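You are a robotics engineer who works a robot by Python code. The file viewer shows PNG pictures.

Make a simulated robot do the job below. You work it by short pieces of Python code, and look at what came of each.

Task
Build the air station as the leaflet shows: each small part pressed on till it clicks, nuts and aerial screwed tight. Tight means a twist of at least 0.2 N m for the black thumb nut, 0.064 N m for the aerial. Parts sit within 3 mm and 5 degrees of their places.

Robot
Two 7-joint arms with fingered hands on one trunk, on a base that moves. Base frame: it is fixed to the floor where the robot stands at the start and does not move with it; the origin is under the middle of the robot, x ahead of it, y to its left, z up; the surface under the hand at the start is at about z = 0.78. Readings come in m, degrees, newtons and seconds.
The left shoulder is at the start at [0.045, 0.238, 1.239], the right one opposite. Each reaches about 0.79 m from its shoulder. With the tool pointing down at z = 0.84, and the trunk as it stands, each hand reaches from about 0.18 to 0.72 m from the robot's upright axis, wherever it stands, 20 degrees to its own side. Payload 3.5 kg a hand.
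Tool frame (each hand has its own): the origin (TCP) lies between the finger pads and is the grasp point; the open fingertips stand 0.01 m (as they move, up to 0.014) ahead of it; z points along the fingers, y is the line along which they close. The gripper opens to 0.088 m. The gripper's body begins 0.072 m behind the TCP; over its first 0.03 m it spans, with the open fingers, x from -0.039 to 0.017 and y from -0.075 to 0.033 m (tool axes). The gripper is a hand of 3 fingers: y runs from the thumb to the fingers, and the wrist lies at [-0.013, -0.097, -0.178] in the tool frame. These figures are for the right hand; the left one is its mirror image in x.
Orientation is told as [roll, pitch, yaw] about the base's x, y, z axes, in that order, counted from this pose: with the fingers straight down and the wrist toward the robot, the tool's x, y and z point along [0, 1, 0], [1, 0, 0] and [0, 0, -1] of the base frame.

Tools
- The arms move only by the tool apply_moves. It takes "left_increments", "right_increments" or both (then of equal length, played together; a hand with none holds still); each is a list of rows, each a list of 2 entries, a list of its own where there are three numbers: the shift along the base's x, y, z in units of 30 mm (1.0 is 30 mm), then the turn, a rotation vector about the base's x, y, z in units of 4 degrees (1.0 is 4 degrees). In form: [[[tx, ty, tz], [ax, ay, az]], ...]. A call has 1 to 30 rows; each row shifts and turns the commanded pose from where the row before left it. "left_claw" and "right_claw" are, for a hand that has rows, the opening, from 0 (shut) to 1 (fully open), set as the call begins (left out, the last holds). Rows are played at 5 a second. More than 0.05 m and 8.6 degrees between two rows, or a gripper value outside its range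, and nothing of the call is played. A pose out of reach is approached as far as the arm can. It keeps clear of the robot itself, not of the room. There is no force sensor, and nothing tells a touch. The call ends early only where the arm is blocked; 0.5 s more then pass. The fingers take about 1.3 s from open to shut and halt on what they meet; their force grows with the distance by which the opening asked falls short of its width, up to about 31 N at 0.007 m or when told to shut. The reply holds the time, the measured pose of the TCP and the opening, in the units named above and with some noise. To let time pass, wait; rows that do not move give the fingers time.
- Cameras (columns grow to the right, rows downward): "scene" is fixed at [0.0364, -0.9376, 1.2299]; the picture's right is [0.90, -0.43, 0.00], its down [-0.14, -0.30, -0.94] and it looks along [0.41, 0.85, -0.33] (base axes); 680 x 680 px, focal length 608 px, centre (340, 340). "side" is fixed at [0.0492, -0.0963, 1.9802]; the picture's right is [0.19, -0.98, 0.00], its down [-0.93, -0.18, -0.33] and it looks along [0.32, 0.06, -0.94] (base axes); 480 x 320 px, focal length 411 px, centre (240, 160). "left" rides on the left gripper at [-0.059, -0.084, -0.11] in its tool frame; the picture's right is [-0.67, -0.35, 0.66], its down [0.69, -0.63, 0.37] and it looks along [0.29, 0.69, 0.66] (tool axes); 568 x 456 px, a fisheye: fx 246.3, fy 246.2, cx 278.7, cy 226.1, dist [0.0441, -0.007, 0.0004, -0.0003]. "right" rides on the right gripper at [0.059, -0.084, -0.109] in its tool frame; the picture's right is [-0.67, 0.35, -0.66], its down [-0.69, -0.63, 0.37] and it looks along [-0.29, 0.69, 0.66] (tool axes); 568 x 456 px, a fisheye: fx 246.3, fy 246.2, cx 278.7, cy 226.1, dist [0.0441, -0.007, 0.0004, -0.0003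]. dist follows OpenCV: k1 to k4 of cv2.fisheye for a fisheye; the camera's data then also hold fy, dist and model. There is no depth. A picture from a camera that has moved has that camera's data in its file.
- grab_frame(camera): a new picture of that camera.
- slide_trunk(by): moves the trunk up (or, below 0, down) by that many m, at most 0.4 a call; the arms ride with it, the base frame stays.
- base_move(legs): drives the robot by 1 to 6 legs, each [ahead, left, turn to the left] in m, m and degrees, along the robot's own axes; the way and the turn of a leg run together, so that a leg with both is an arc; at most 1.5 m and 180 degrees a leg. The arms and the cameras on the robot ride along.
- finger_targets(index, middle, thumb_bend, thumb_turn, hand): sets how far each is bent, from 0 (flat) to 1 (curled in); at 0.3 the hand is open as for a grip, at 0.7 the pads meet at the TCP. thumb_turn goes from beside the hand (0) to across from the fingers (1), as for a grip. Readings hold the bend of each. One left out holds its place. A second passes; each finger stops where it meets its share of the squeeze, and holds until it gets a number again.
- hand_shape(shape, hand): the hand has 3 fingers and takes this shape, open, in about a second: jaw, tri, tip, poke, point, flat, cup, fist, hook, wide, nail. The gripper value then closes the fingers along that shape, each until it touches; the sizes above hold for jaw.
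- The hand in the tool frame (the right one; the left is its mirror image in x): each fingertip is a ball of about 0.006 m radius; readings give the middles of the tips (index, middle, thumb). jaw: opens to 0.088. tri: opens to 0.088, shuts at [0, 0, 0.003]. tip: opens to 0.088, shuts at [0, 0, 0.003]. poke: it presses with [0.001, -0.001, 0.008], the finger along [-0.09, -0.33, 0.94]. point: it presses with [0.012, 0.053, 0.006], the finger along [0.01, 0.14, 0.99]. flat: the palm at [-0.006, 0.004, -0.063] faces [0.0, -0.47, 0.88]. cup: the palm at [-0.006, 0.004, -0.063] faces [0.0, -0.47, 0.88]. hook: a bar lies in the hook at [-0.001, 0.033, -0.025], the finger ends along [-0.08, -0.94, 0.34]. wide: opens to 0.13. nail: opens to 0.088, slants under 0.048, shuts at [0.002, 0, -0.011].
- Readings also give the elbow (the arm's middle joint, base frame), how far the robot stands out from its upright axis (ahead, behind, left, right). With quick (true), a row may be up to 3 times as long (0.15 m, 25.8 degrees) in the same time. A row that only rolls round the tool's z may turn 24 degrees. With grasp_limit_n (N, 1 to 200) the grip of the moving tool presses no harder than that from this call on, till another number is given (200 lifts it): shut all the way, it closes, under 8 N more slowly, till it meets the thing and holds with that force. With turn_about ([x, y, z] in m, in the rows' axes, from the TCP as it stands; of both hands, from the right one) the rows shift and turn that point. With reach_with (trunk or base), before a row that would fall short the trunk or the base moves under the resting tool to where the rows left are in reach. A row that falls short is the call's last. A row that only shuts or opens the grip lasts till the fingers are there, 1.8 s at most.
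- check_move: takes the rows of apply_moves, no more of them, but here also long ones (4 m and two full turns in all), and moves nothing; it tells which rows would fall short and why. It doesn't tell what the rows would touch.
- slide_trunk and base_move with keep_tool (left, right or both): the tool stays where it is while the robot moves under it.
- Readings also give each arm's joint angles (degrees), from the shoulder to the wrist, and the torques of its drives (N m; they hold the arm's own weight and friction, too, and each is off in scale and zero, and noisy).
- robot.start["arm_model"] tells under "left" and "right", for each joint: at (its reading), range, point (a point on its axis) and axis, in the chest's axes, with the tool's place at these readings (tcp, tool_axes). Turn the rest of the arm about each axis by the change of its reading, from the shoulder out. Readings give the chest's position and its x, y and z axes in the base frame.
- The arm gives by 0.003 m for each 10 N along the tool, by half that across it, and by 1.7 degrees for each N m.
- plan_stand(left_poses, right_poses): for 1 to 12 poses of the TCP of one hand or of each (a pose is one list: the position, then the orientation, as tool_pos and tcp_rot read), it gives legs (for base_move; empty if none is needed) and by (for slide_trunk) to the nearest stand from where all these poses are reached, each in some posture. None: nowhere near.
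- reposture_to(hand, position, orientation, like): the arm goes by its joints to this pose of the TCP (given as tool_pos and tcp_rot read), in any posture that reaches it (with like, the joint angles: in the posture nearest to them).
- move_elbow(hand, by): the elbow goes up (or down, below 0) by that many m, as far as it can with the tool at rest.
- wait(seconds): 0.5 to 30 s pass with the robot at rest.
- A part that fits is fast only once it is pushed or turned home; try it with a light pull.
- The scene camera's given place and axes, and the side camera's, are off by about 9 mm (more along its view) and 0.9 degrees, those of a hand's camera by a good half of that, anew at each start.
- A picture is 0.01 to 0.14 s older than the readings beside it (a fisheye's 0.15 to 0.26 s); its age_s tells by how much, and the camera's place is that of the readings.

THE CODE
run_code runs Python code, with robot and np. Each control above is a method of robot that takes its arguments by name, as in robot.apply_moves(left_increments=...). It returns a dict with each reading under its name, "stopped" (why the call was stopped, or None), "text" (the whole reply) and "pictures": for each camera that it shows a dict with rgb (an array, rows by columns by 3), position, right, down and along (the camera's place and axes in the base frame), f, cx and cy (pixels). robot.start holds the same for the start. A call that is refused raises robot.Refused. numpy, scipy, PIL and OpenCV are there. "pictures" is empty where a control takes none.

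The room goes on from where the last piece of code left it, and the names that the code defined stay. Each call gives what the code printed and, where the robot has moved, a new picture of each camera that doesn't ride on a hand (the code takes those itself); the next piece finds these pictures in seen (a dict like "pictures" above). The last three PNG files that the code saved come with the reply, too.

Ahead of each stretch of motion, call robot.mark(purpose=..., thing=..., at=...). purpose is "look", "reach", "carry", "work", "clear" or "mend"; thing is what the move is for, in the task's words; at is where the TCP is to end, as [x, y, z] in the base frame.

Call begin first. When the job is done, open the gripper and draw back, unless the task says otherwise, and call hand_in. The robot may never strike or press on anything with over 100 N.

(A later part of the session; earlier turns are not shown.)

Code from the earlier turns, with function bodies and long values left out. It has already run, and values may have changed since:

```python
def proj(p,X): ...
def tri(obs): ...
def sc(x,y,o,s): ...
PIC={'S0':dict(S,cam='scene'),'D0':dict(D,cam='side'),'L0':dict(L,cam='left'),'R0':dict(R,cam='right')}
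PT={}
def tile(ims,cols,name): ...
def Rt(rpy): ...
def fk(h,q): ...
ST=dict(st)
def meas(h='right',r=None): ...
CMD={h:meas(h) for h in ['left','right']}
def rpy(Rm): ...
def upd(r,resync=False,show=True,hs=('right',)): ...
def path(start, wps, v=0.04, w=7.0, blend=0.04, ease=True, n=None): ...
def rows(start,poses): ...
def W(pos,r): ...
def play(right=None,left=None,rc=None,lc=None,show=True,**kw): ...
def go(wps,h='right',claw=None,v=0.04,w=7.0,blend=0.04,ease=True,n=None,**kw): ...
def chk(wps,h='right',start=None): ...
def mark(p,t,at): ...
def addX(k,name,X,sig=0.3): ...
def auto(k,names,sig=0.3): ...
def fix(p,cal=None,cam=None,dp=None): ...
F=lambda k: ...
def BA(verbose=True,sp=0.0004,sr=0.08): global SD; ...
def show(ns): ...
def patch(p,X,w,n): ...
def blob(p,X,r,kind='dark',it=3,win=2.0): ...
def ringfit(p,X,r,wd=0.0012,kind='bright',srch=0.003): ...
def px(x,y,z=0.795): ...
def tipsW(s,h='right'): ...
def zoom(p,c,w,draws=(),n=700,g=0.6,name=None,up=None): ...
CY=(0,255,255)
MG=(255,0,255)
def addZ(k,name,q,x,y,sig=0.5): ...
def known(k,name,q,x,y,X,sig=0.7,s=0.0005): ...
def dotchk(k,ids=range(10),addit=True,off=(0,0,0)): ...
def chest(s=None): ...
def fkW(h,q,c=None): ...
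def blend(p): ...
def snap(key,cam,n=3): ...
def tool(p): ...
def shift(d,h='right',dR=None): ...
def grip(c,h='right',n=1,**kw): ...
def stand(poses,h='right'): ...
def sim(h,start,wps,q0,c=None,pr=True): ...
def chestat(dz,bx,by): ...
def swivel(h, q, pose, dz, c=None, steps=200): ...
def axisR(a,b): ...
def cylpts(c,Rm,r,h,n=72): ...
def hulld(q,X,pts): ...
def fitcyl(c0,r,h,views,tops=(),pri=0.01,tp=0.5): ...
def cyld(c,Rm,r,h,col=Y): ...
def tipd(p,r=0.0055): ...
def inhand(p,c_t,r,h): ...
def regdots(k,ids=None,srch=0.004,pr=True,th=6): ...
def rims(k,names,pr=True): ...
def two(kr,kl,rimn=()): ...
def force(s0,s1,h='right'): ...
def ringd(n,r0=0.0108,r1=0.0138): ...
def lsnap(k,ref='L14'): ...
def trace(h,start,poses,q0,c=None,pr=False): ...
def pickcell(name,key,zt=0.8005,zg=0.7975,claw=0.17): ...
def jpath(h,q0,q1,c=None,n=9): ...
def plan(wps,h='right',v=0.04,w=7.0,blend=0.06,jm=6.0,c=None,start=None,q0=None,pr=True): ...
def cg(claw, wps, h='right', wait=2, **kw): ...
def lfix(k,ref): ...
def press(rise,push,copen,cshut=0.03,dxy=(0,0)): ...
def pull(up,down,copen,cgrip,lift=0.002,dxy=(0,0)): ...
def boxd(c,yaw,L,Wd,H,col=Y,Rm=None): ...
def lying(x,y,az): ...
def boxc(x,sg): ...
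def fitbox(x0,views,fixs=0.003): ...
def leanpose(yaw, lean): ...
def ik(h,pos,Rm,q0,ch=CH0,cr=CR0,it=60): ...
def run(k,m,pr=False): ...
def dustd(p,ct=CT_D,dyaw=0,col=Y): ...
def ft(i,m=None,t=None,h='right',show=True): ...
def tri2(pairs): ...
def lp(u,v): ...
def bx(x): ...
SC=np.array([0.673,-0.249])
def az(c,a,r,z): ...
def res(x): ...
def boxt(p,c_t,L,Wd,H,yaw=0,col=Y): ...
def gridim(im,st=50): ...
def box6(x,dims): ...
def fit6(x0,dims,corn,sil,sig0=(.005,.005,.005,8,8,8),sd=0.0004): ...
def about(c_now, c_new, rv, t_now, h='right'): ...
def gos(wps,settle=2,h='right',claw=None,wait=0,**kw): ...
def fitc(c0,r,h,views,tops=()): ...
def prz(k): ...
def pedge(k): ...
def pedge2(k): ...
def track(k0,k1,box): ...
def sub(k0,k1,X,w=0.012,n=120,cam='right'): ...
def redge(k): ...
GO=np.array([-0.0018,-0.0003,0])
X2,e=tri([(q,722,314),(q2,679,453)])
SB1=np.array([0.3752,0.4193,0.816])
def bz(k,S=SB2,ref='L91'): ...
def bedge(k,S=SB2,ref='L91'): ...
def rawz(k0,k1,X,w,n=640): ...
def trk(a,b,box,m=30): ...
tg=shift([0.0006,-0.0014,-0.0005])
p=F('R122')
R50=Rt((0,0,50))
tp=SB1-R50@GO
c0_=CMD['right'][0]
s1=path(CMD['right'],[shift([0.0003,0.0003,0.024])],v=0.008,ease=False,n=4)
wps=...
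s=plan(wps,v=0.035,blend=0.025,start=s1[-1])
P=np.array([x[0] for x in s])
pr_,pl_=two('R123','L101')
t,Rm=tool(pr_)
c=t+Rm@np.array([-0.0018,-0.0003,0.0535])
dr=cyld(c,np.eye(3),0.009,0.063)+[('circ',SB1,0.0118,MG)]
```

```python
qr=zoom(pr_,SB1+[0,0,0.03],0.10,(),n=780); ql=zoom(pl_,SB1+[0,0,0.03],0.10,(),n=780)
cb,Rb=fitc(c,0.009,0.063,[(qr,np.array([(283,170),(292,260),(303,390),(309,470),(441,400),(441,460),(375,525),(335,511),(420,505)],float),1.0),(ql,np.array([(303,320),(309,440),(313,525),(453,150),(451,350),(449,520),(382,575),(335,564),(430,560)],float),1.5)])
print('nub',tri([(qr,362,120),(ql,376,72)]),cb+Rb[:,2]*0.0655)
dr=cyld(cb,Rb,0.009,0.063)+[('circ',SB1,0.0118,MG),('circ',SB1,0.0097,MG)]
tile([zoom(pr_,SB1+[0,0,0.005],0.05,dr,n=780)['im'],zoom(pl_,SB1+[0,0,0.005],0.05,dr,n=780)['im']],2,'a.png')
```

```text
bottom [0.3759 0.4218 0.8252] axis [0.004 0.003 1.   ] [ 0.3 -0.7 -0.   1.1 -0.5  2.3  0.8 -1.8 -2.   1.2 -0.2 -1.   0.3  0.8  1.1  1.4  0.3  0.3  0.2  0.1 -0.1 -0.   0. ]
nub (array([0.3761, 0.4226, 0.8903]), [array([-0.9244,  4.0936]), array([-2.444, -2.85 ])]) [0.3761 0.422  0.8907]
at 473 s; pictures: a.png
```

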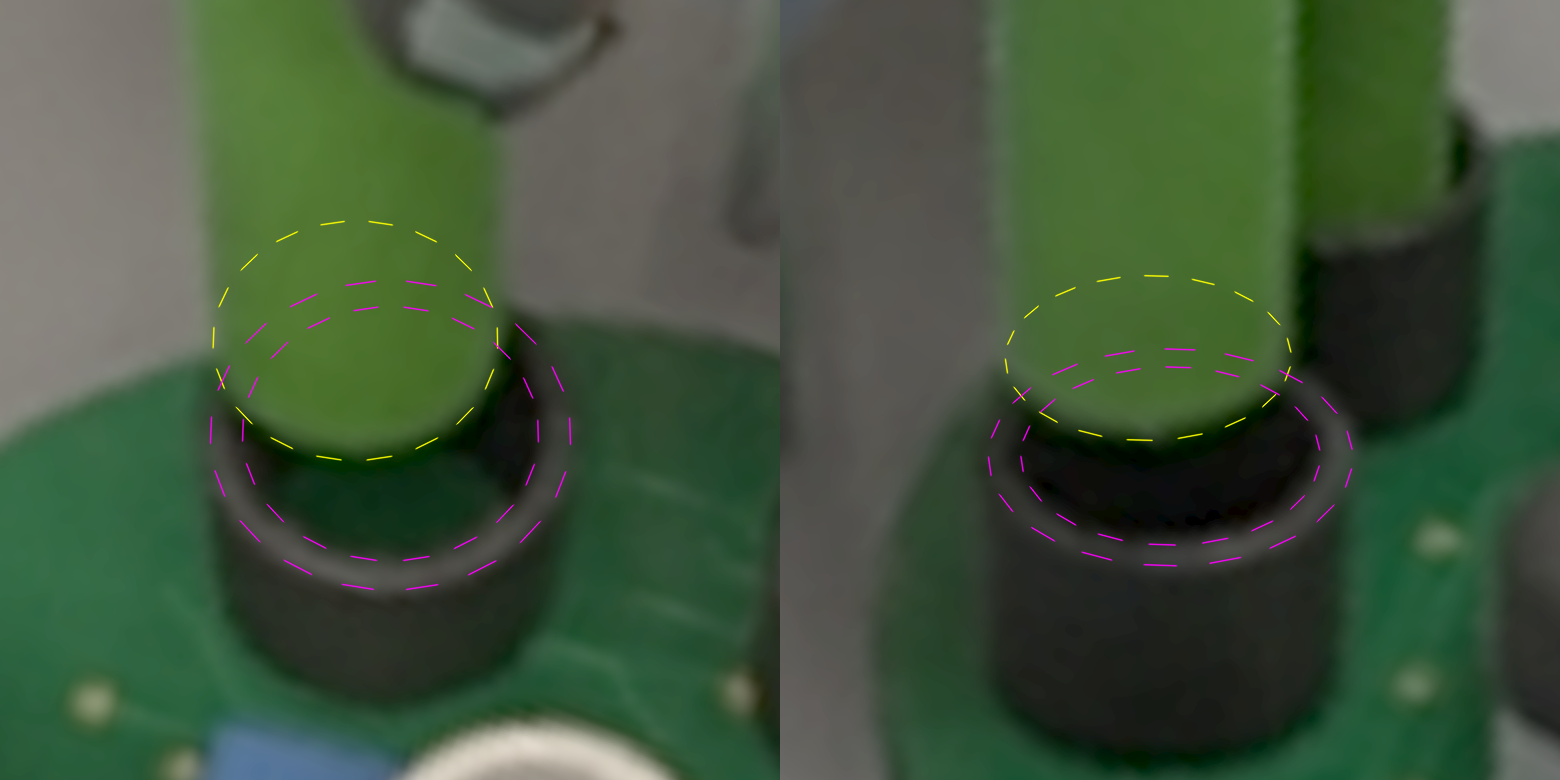

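```python
t_old,R_old=tool(pr_); cb_t=R_old.T@(cb-t_old); Rb_t=R_old.T@Rb
gos([shift([-0.0004,-0.0021,-0.007])],settle=2,v=0.004,ease=False)
snap('R124','right'); snap('L102','left'); pr_=F('R124'); pl_=lfix('L102','L101'); t,Rm=tool(pr_); cb=t+Rm@cb_t; Rb=Rm@Rb_t; print(cb,Rb[:,2])
tile([zoom(pr_,SB1+[0,0,0.005],0.05,(),n=780)['im'],zoom(pl_,SB1+[0,0,0.005],0.05,(),n=780)['im']],2,'a.png')
```

```text
t473.5 right [0.3735 0.4201 0.8722] [ 0.4 -0.1 49.9] err mm [-0.1  2.3 -0.8] w 0.0098 q [101, -2, -88, 75, 73, -61, 79] el [0.32, 0.06, 1.13]
[0.3758 0.4199 0.8181] [0.0044 0.002  1.    ]
at 474 s; pictures: scene, side, a.png
```

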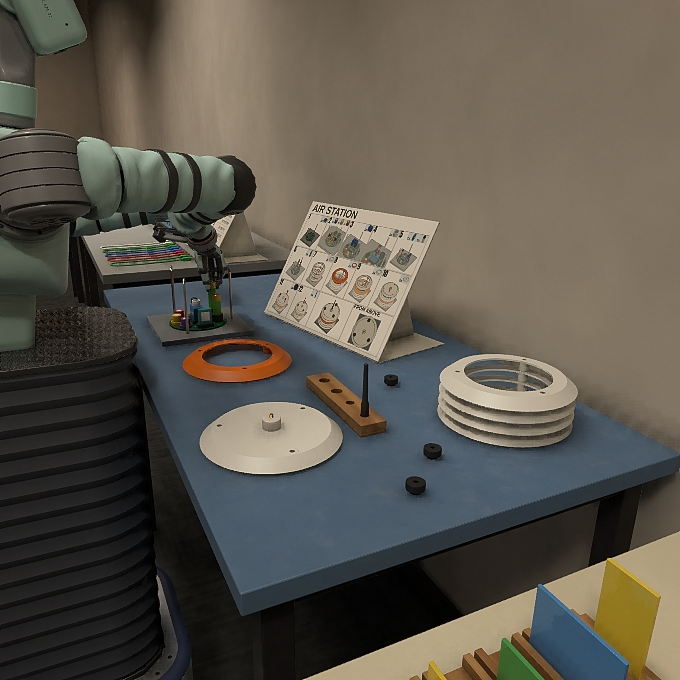

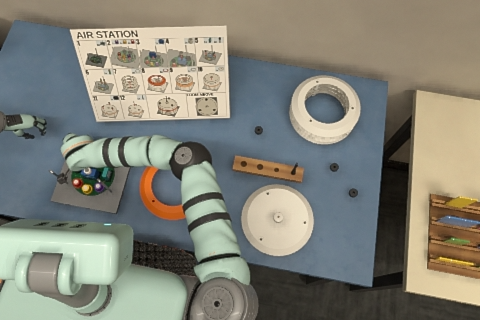

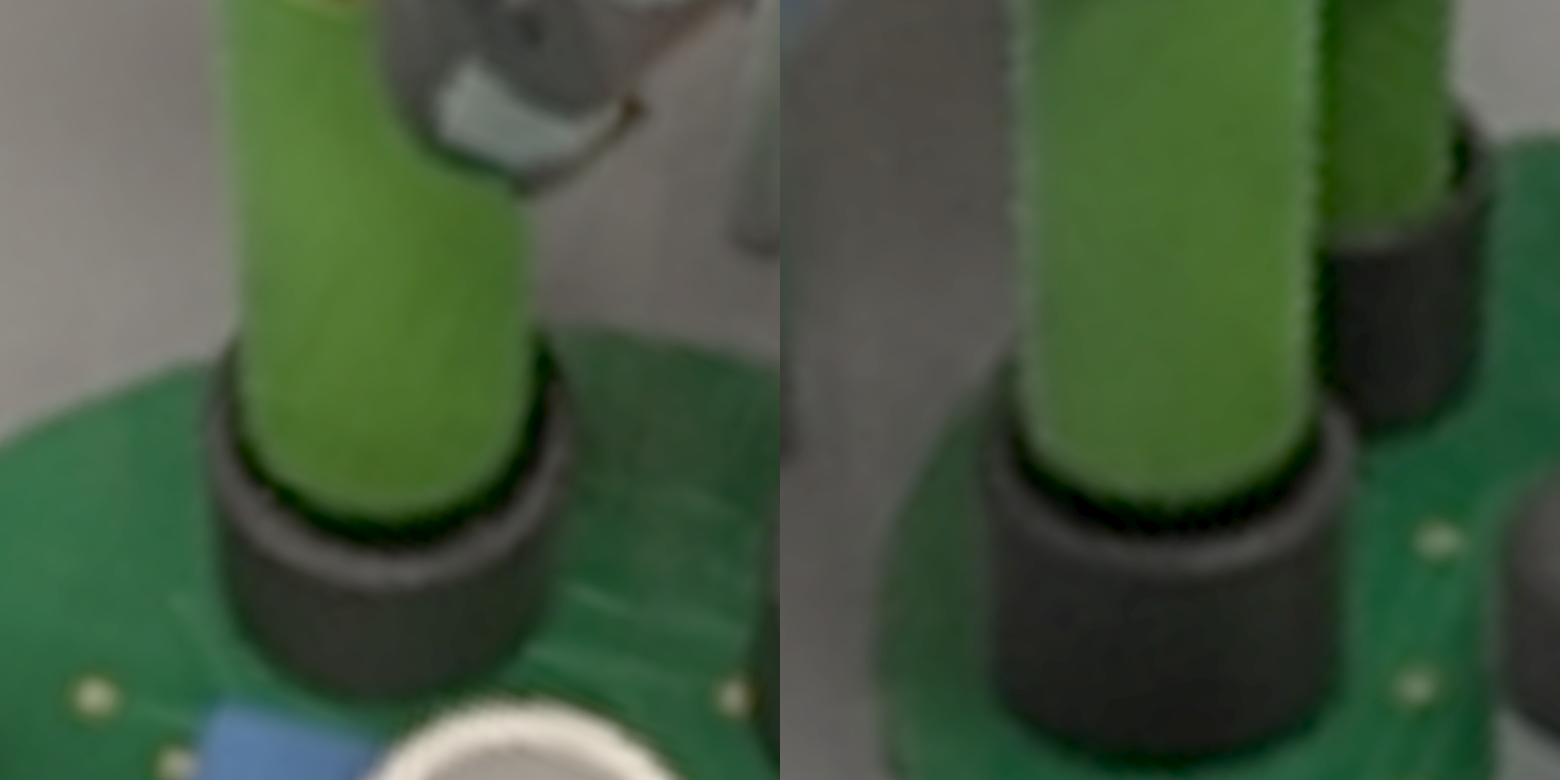

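```python
s0=dict(ST)
gos([shift([-0.0002,-0.0002,-0.006])],settle=0,v=0.003,ease=False); f=force(s0,ST); print(f.round(1))
if f[2]<3:
    gos([shift([0,0,-0.009])],settle=1,v=0.004,ease=False); print(force(s0,ST).round(1))
snap('R125','right'); snap('L103','left'); pr_=F('R125'); pl_=lfix('L103','L101'); t,Rm=tool(pr_); cb=t+Rm@cb_t; Rb=Rm@Rb_t; print(cb,Rb[:,2])
dr=cyld(cb,Rb,0.009,0.063)
tile([zoom(pr_,SB1+[0,0,0.02],0.09,dr,n=780)['im'],zoom(pl_,SB1+[0,0,0.02],0.09,dr,n=780)['im']],2,'a.png')
```

```text
t474.4 right [0.3742 0.4202 0.8649] [ 0.4 -0.1 49.9] err mm [ 0.8  2.6 -2.1] w 0.0098 q [100, -2, -89, 75, 72, -60, 79] el [0.32, 0.06, 1.12]
[ 0.2  0.7 -0.4]
t475.3 right [0.3731 0.4186 0.8579] [ 0.4 -0.1 49.9] err mm [-0.3  1.  -0.1] w 0.0099 q [99, -2, -89, 74, 71, -60, 79] el [0.32, 0.06, 1.12]
[1.1 1.9 1.5]
[0.3764 0.4187 0.8035] [0.0033 0.0024 1.    ]
at 475 s; pictures: scene, side, a.png
```

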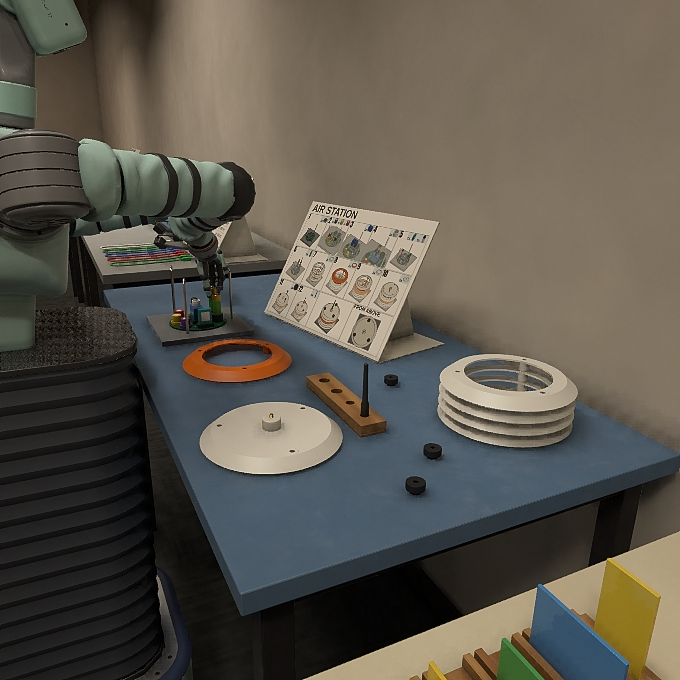

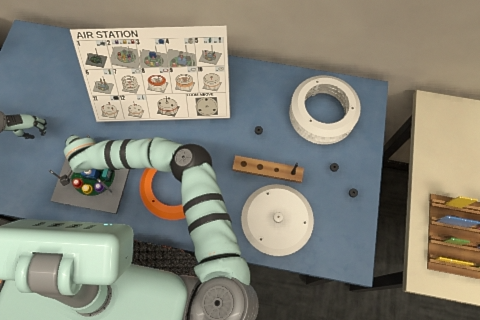

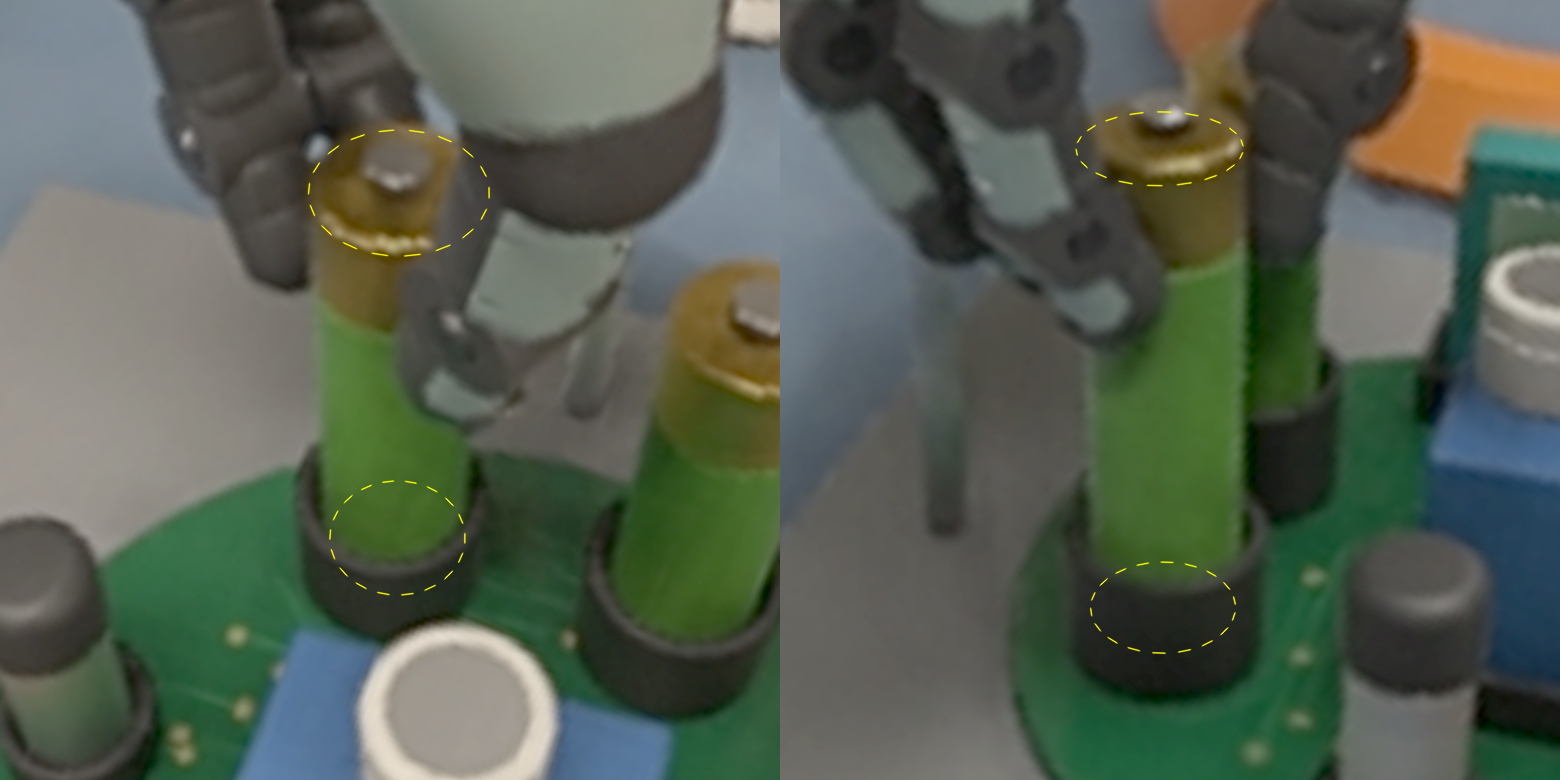

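```python
mark('work','battery',(0.3735,0.42,0.869))
cg(0.26,[W((0.3737,0.4180,0.8835),R50)],wait=2,v=0.010,ease=False,grasp_limit_n=200)
s0=dict(ST); snap('L104','left'); print(bedge('L104',SB1,'L101')); a=bz('L104',SB1,'L101')
p_=meas()[0]; d=np.clip((np.array([0.3733,0.420])-p_[:2])*0.6,-0.0015,0.0015); print(d)
cg(0.02,[W((0.3737+d[0],0.4180+d[1],0.8615),R50)],wait=3,v=0.0045,ease=False)
print(force(s0,ST).round(1)); snap('R126','right'); snap('L105','left'); print(bedge('L105',SB1,'L101'))
tile([a,bz('L105',SB1,'L101'),zoom(F('R126'),SB1+[0,0,0.03],0.09,(),n=640)['im']],2,'a.png')
```

```text
t477.5 right [0.3731 0.4195 0.8823] [ 0.4 -0.1 49.9] err mm [-0.6  1.5 -1.2] w 0.0202 q [102, -1, -87, 76, 74, -62, 79] el [0.32, 0.06, 1.13]
band 249.5 rim 525.7 len 276.2
[0.0001 0.0003]
t480.2 right [0.3746 0.4215 0.8695] [ 0.4 -0.5 49.8] err mm [0.8 3.2 8. ] w 0.0026 q [100, -2, -88, 74, 72, -60, 78] el [0.32, 0.06, 1.12]
[ 1.8  0.4 19.1]
band 302.8 rim 528.0 len 225.2
at 480 s; pictures: scene, side, a.png
```

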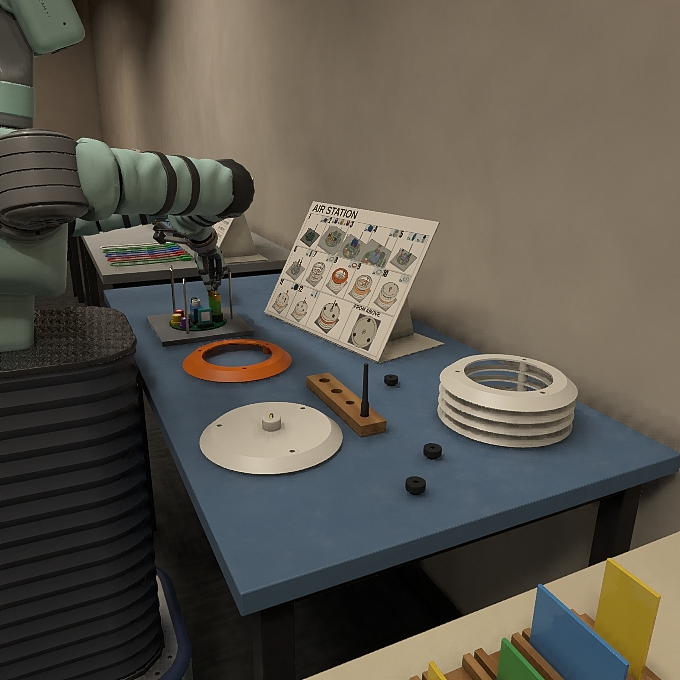

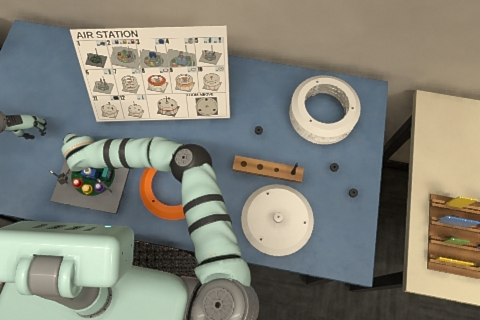

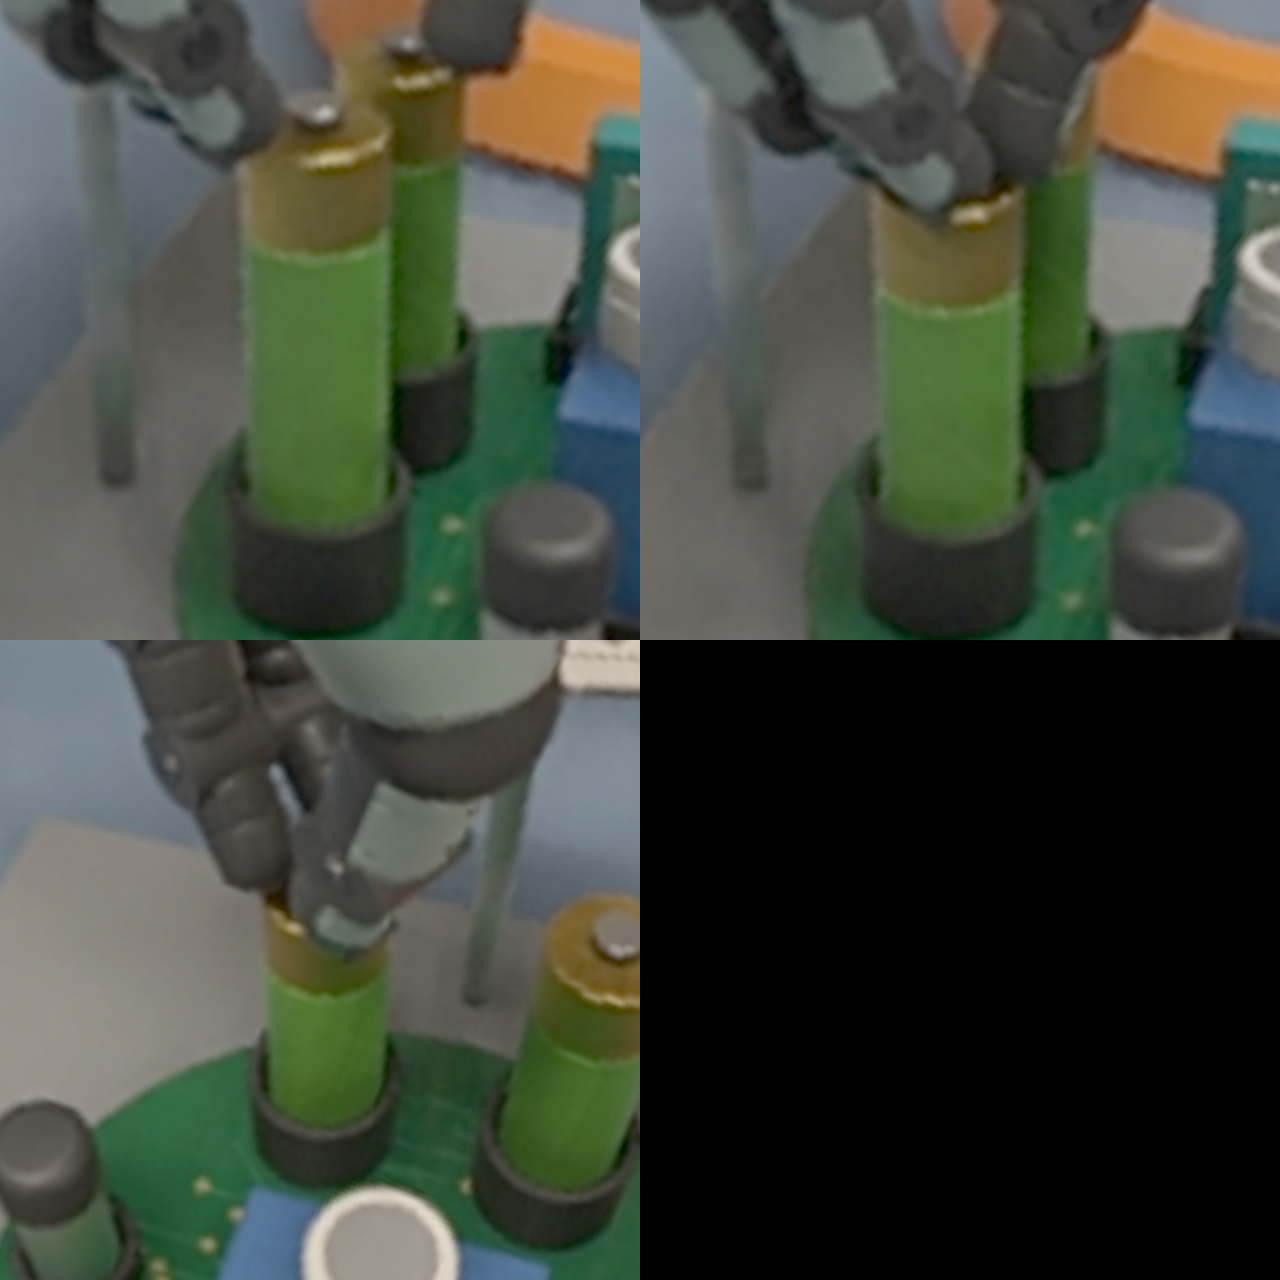

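```python
go([W((0.3737,0.4185,0.8775),R50)],v=0.006,ease=False)
cg(0.26,[W((0.3737,0.4187,0.8575),R50)],wait=2,v=0.009,ease=False)
grip(0.0,grasp_limit_n=1); s0=dict(ST); snap('L106','left'); snap('R127','right'); print(bedge('L106',SB1,'L101'))
gos([shift([0,0.0003,0.0025])],settle=2,v=0.0015,ease=False); print(force(s0,ST).round(1))
snap('L107','left'); snap('R128','right'); print(bedge('L107',SB1,'L101'))
a=rawz('R127','R127',SB1+[0,0,0.03],0.09); b=rawz('R127','R128',SB1+[0,0,0.03],0.09)
print('nub',trk(a,b,(270,195,345,300)),'socket',trk(a,b,(235,450,400,560)))
tile([a,b,bz('L106',SB1,'L101'),bz('L107',SB1,'L101')],2,'a.png')
```

```text
t481.3 right [0.3744 0.4198 0.8758] [ 0.2  0.  49.9] err mm [ 0.7  1.3 -1.7] w 0.0008 q [101, -2, -87, 75, 73, -62, 78] el [0.32, 0.06, 1.13]
t483.3 right [0.3711 0.4201 0.8564] [ 0.3  0.1 49.9] err mm [-2.6  1.4 -1.1] w 0.0211 q [100, -3, -90, 74, 72, -59, 79] el [0.32, 0.06, 1.12]
t484.3 right [0.3714 0.4201 0.8562] [ 0.3  0.1 49.9] err mm [-2.3  1.4 -1.3] w 0.014 q [100, -3, -90, 74, 71, -59, 79] el [0.32, 0.06, 1.12]
band 305.6 rim 526.6 len 221.0
t485.1 right [0.3735 0.4202 0.8584] [ 0.3  0.  49.9] err mm [-0.2  1.2 -1.6] w 0.0142 q [100, -3, -90, 74, 72, -59, 79] el [0.32, 0.06, 1.12]
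[-2.  -2.7  0.4]
band 304.2 rim 526.8 len 222.6
nub (0, 5, 0.93) socket (0, 5, 0.99)
at 485 s; pictures: scene, side, a.png
```

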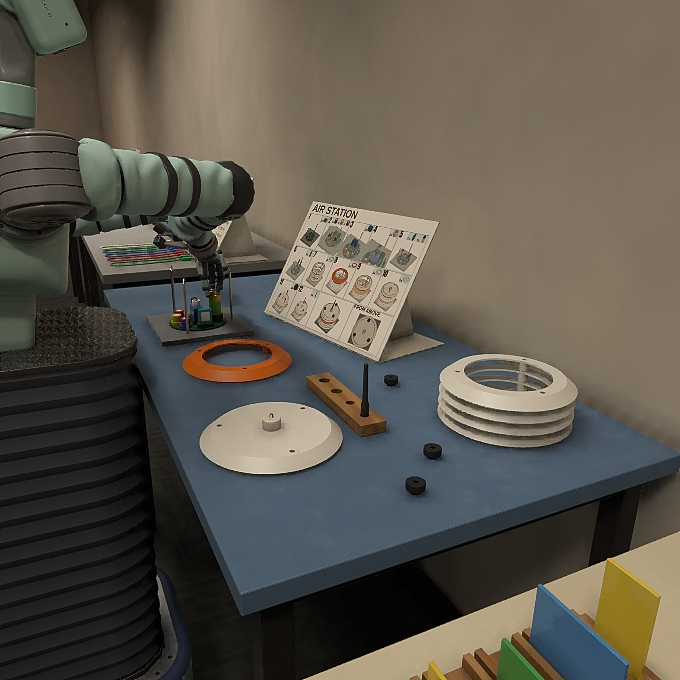

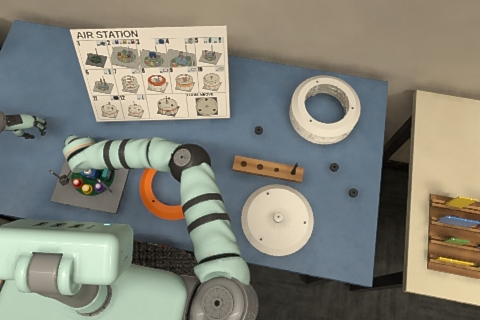

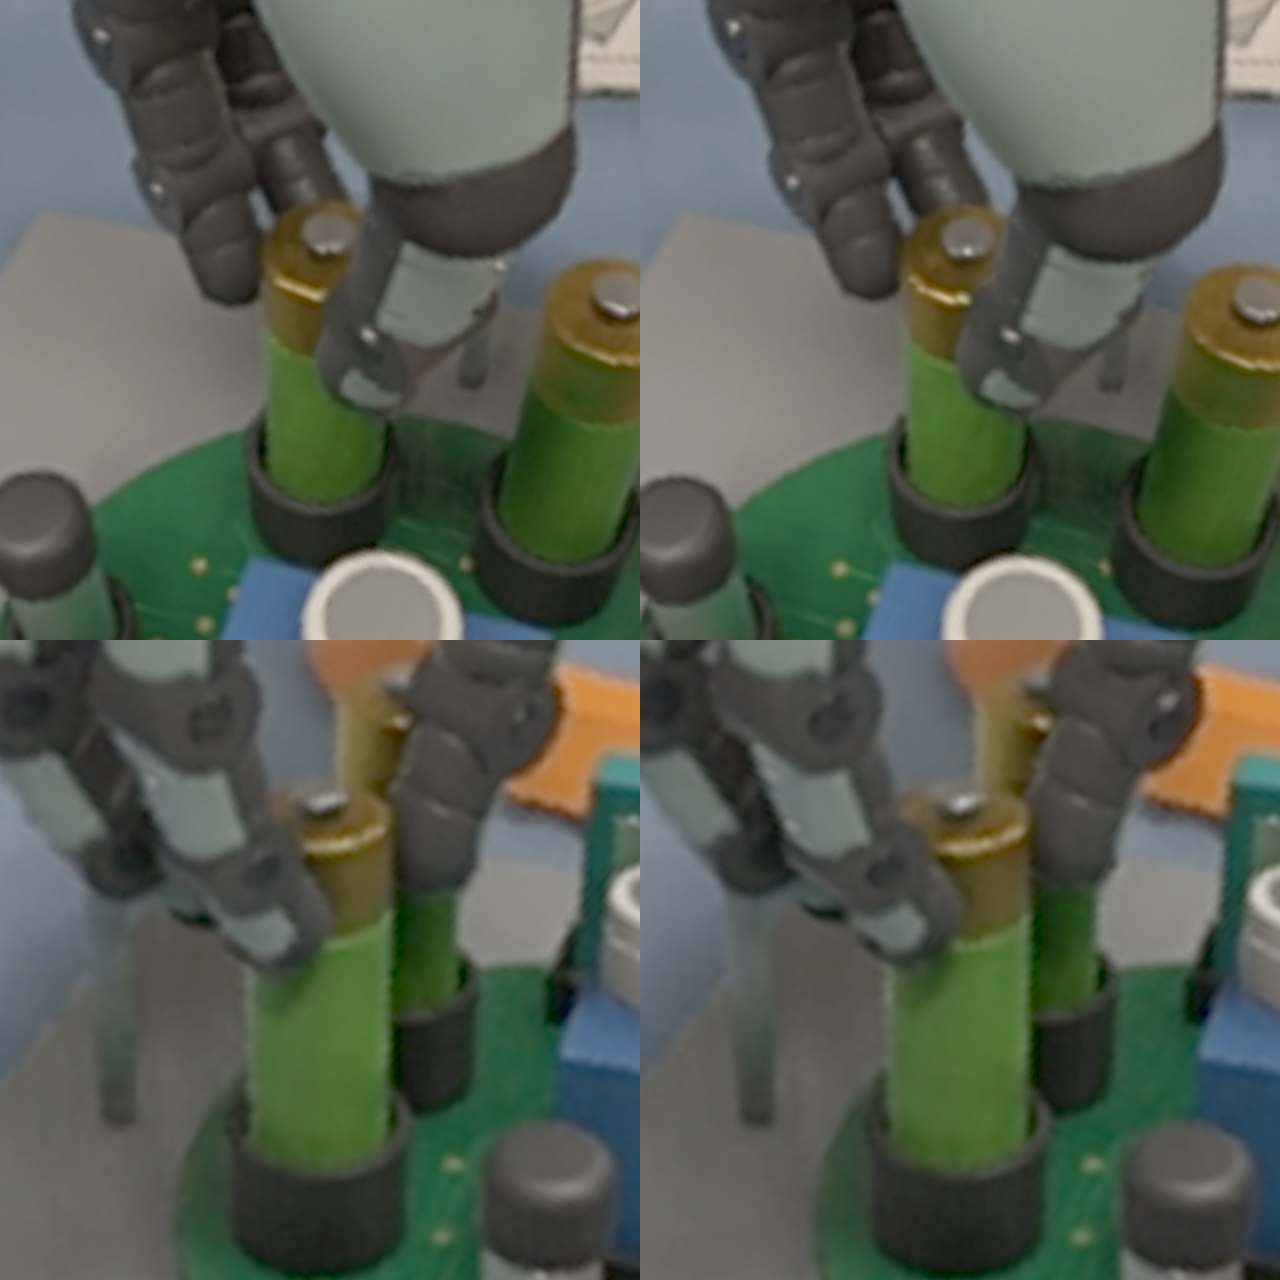

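```python
p=F('R59')
zoom(p,np.array([0.60,0.25,0.90]),0.5,(),n=1500,g=0.8,name='a.png')
ims=[]
for k in ['R107','R111','R112','L100']:
    pp=F(k) if k[0]=='R' else lfix(k,'L91')
    ims.append(zoom(pp,np.array([0.354,0.154,0.79]),0.25,(),n=780,g=0.7)['im'])
tile(ims,2,'b.png')
```

```text
at 485 s; pictures: a.png, b.png
```

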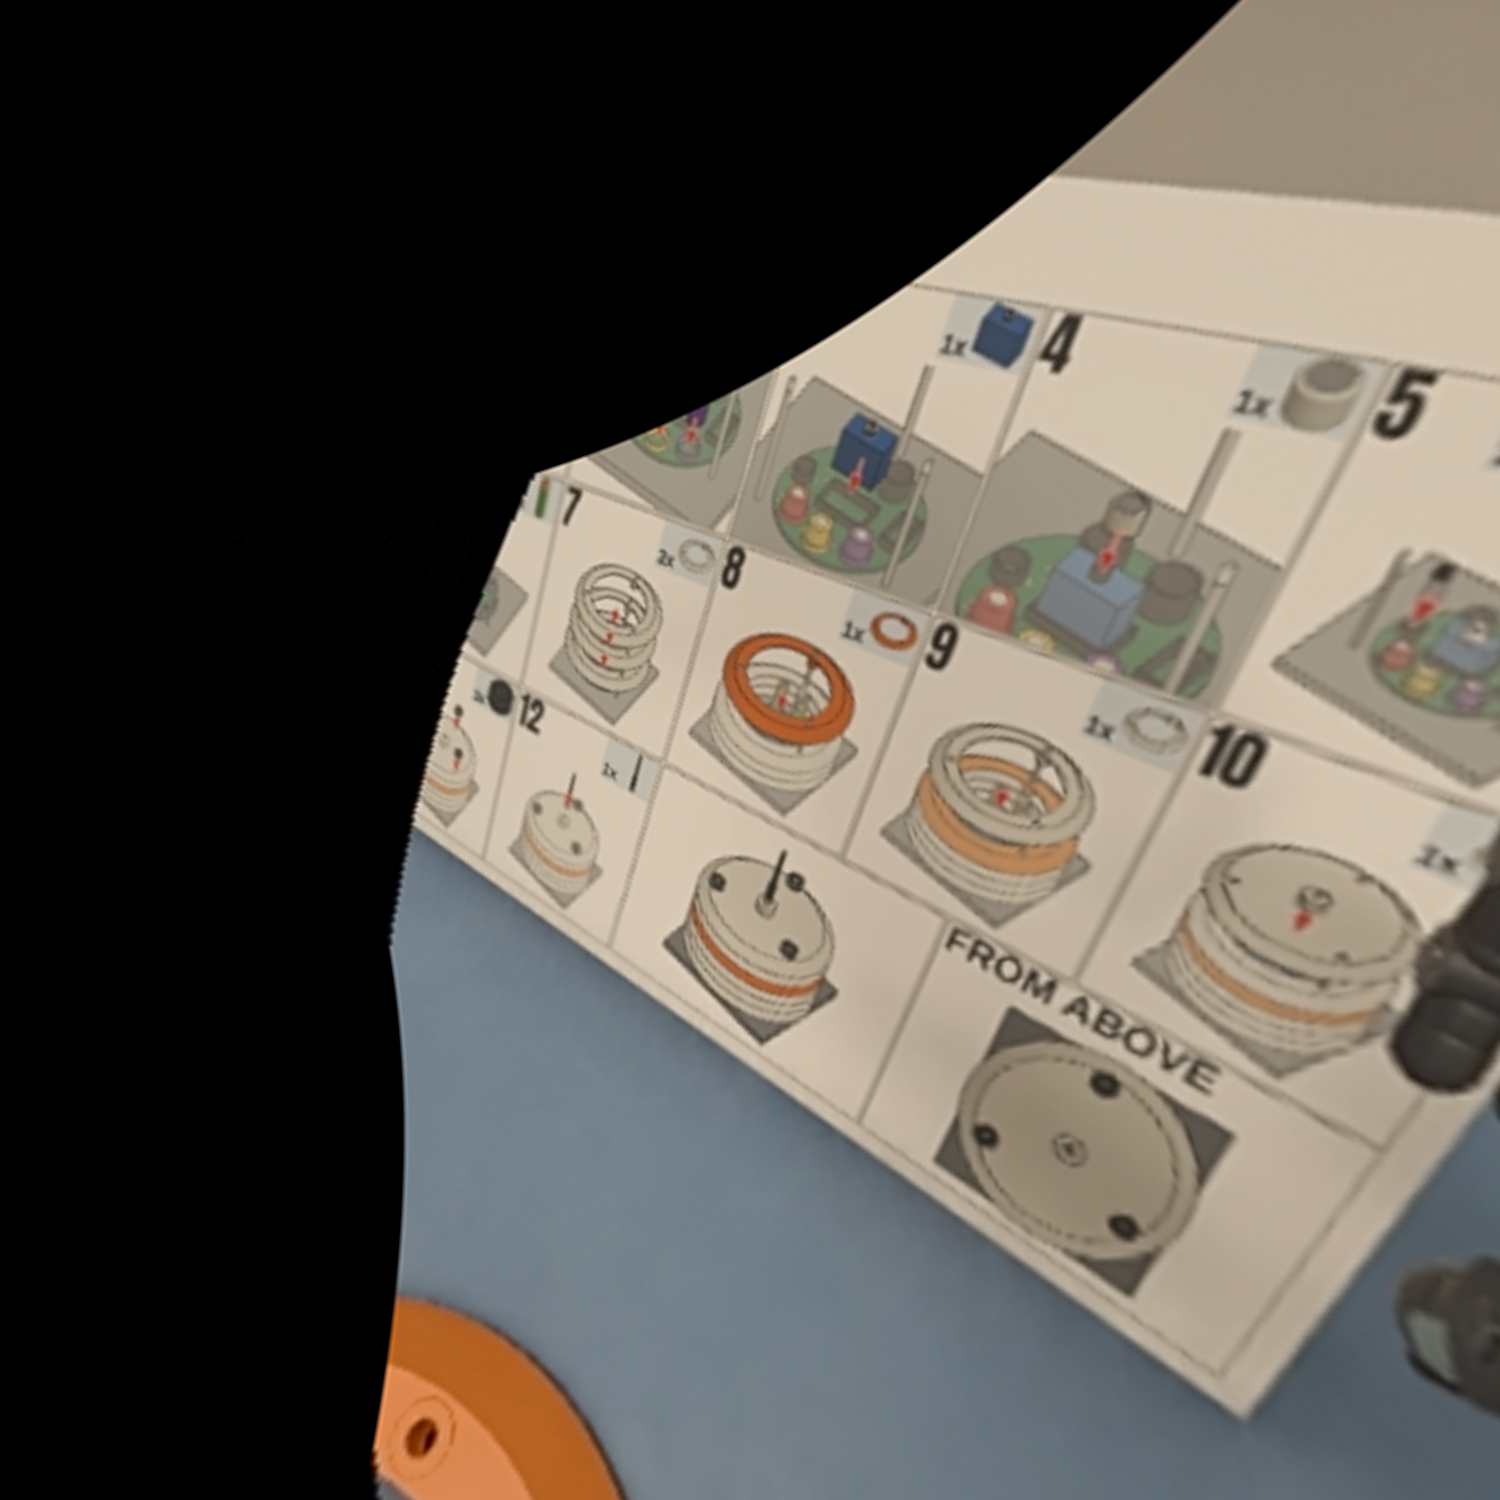

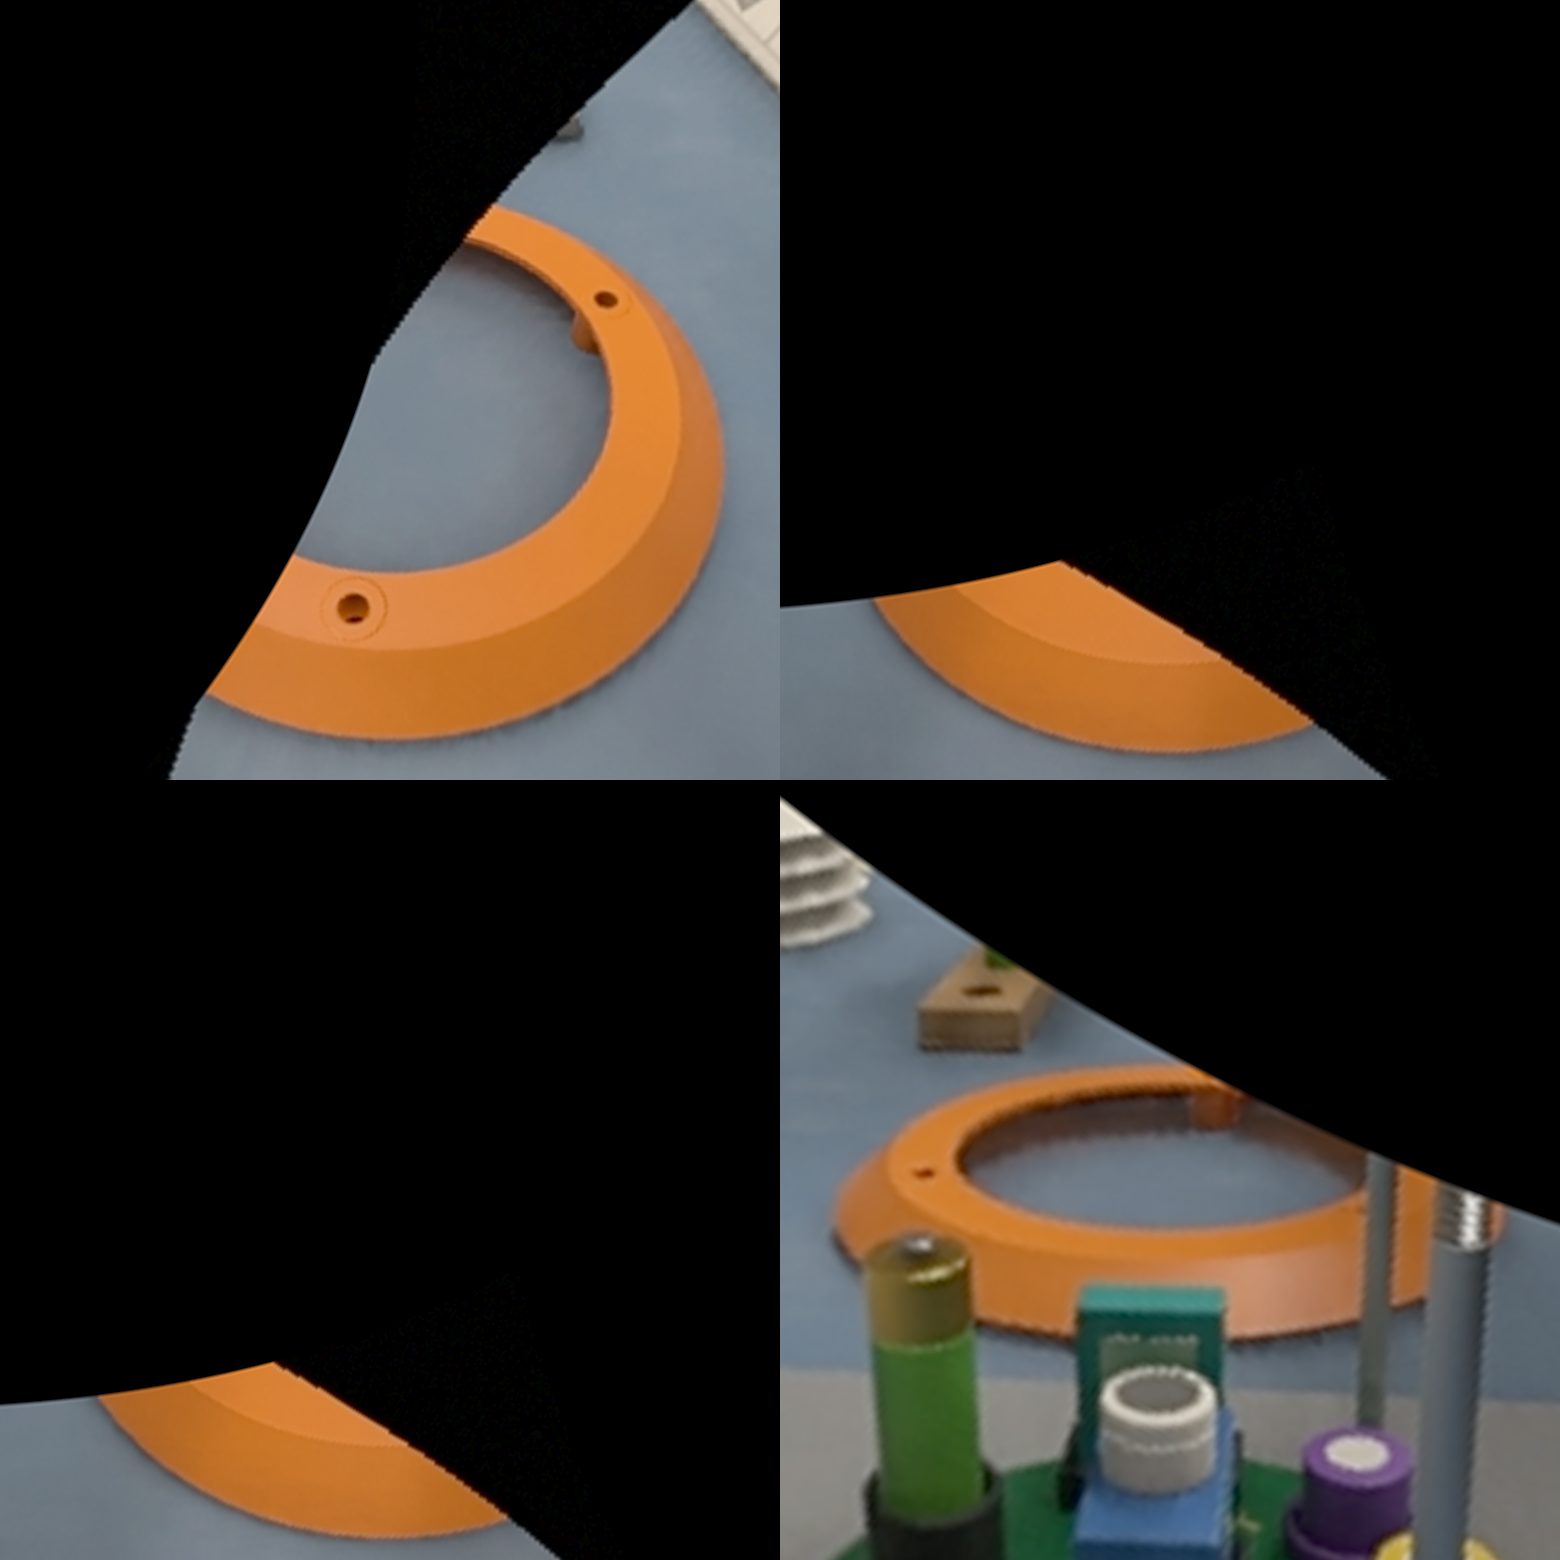

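```python
OC=(PT['oh1']+PT['oh2']+PT['oh3'])/3; print(OC)
def louv(c,a0,Rm=np.eye(3),ri=0.065,rf=0.088,ro=0.104,dz=0.015,col=CY):
    c=np.array(c,float); d=[('circ',c,ri,Rm,col),('circ',c,rf,Rm,col),('circ',c-Rm[:,2]*dz,ro,Rm,col)]
    for k in range(3):
        a=np.radians(a0+120*k); h=c+Rm@np.array([0.078*np.cos(a),0.078*np.sin(a),0]); d+=[('circ',h,0.0035,Rm,col),('circ',h-Rm[:,2]*0.019,0.0075,Rm,col)]
    return d
a0=np.degrees(np.arctan2(*(PT['oh1']-OC)[[1,0]])); print(a0)
zoom(F('R107'),OC+[0.03,-0.05,-0.005],0.2,louv(OC,a0),n=1400,g=0.7,name='a.png')
zoom(lfix('L100','L91'),OC+[0.0,0.0,-0.005],0.24,louv(OC,a0),n=1400,g=0.7,name='b.png');
# which stored right pictures see the orange ring or the white stack best
for k,p_ in PIC.items():
    if p_.get('cam')=='right':
        q_=F(k)
        for nm,X in (('or',OC),('wh',np.array([SC[0],SC[1],0.85]))):
            u=proj(q_,X); D=np.linalg.norm(X-q_['position'])
            if 70<u[0]<500 and 50<u[1]<400 and D<0.42 and (X-q_['position'])@q_['along']>0: print(k,nm,u.round(),round(D,2),q_['position'].round(2))
```

```text
[0.3539 0.1549 0.7994]
22.87179070672566
R3 wh [158. 125.] 0.3 [ 0.48 -0.35  1.06]
R4 wh [158. 122.] 0.3 [ 0.48 -0.35  1.05]
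R5 wh [ 85. 137.] 0.21 [ 0.59 -0.36  1.01]
T0 wh [ 85. 136.] 0.21 [ 0.59 -0.36  1.01]
T1 wh [ 85. 136.] 0.21 [ 0.59 -0.36  1.01]
T2 wh [ 85. 136.] 0.21 [ 0.59 -0.36  1.01]
T3 wh [ 86. 137.] 0.21 [ 0.59 -0.36  1.01]
R6 wh [87. 71.] 0.14 [ 0.61 -0.34  0.93]
R8 wh [320. 329.] 0.26 [ 0.55 -0.09  1.02]
R8b wh [320. 329.] 0.26 [ 0.55 -0.09  1.02]
R9 wh [396. 252.] 0.29 [ 0.51 -0.02  0.88]
R13 or [362. 378.] 0.39 [0.19 0.44 1.  ]
R14 or [404. 377.] 0.36 [0.19 0.44 0.94]
R15 or [412. 375.] 0.35 [0.19 0.44 0.93]
R16 or [413. 376.] 0.35 [0.19 0.44 0.92]
R17 or [414. 376.] 0.35 [0.19 0.44 0.92]
R18 or [412. 377.] 0.35 [0.19 0.44 0.93]
R19 or [407. 376.] 0.36 [0.19 0.44 0.93]
R21 or [402. 377.] 0.36 [0.19 0.44 0.94]
R22 or [404. 377.] 0.36 [0.19 0.44 0.94]
R23 or [400. 376.] 0.36 [0.19 0.44 0.94]
R29 or [382. 364.] 0.41 [0.21 0.49 0.99]
R30 or [414. 361.] 0.39 [0.21 0.49 0.93]
Rp1 or [400. 371.] 0.32 [0.2  0.41 0.93]
Rp2 or [416. 360.] 0.39 [0.21 0.49 0.93]
R31 or [413. 361.] 0.39 [0.21 0.49 0.93]
Rp0 or [376. 391.] 0.36 [0.24 0.45 0.97]
Rp3 or [398. 372.] 0.32 [0.2  0.41 0.93]
R38 or [358. 373.] 0.35 [0.2  0.41 0.99]
R39 or [395. 372.] 0.32 [0.2  0.41 0.93]
R40 or [395. 372.] 0.33 [0.2  0.41 0.93]
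R43 or [360. 379.] 0.38 [0.25 0.46 1.  ]
R44 or [392. 379.] 0.35 [0.25 0.46 0.95]
R45 or [359. 380.] 0.38 [0.25 0.46 1.  ]
R46 wh [ 91. 156.] 0.25 [ 0.54 -0.31  1.05]
R54 or [324. 391.] 0.41 [0.24 0.45 1.06]
R55 or [375. 393.] 0.36 [0.25 0.45 0.97]
R56 or [380. 392.] 0.36 [0.24 0.45 0.97]
R57 or [387. 392.] 0.35 [0.24 0.45 0.95]
R58 or [379. 393.] 0.36 [0.24 0.45 0.97]
R82 wh [395. 242.] 0.37 [ 0.35 -0.1   0.97]
R83 wh [418. 236.] 0.36 [ 0.35 -0.1   0.94]
R84 wh [399. 243.] 0.37 [ 0.35 -0.1   0.97]
R108 wh [434. 291.] 0.41 [ 0.36 -0.    0.95]
R109 wh [434. 291.] 0.41 [ 0.36 -0.    0.95]
R121 wh [423. 267.] 0.39 [ 0.35 -0.05  0.95]
R122 wh [423. 266.] 0.39 [ 0.35 -0.05  0.95]
at 485 s; pictures: a.png, b.png
```

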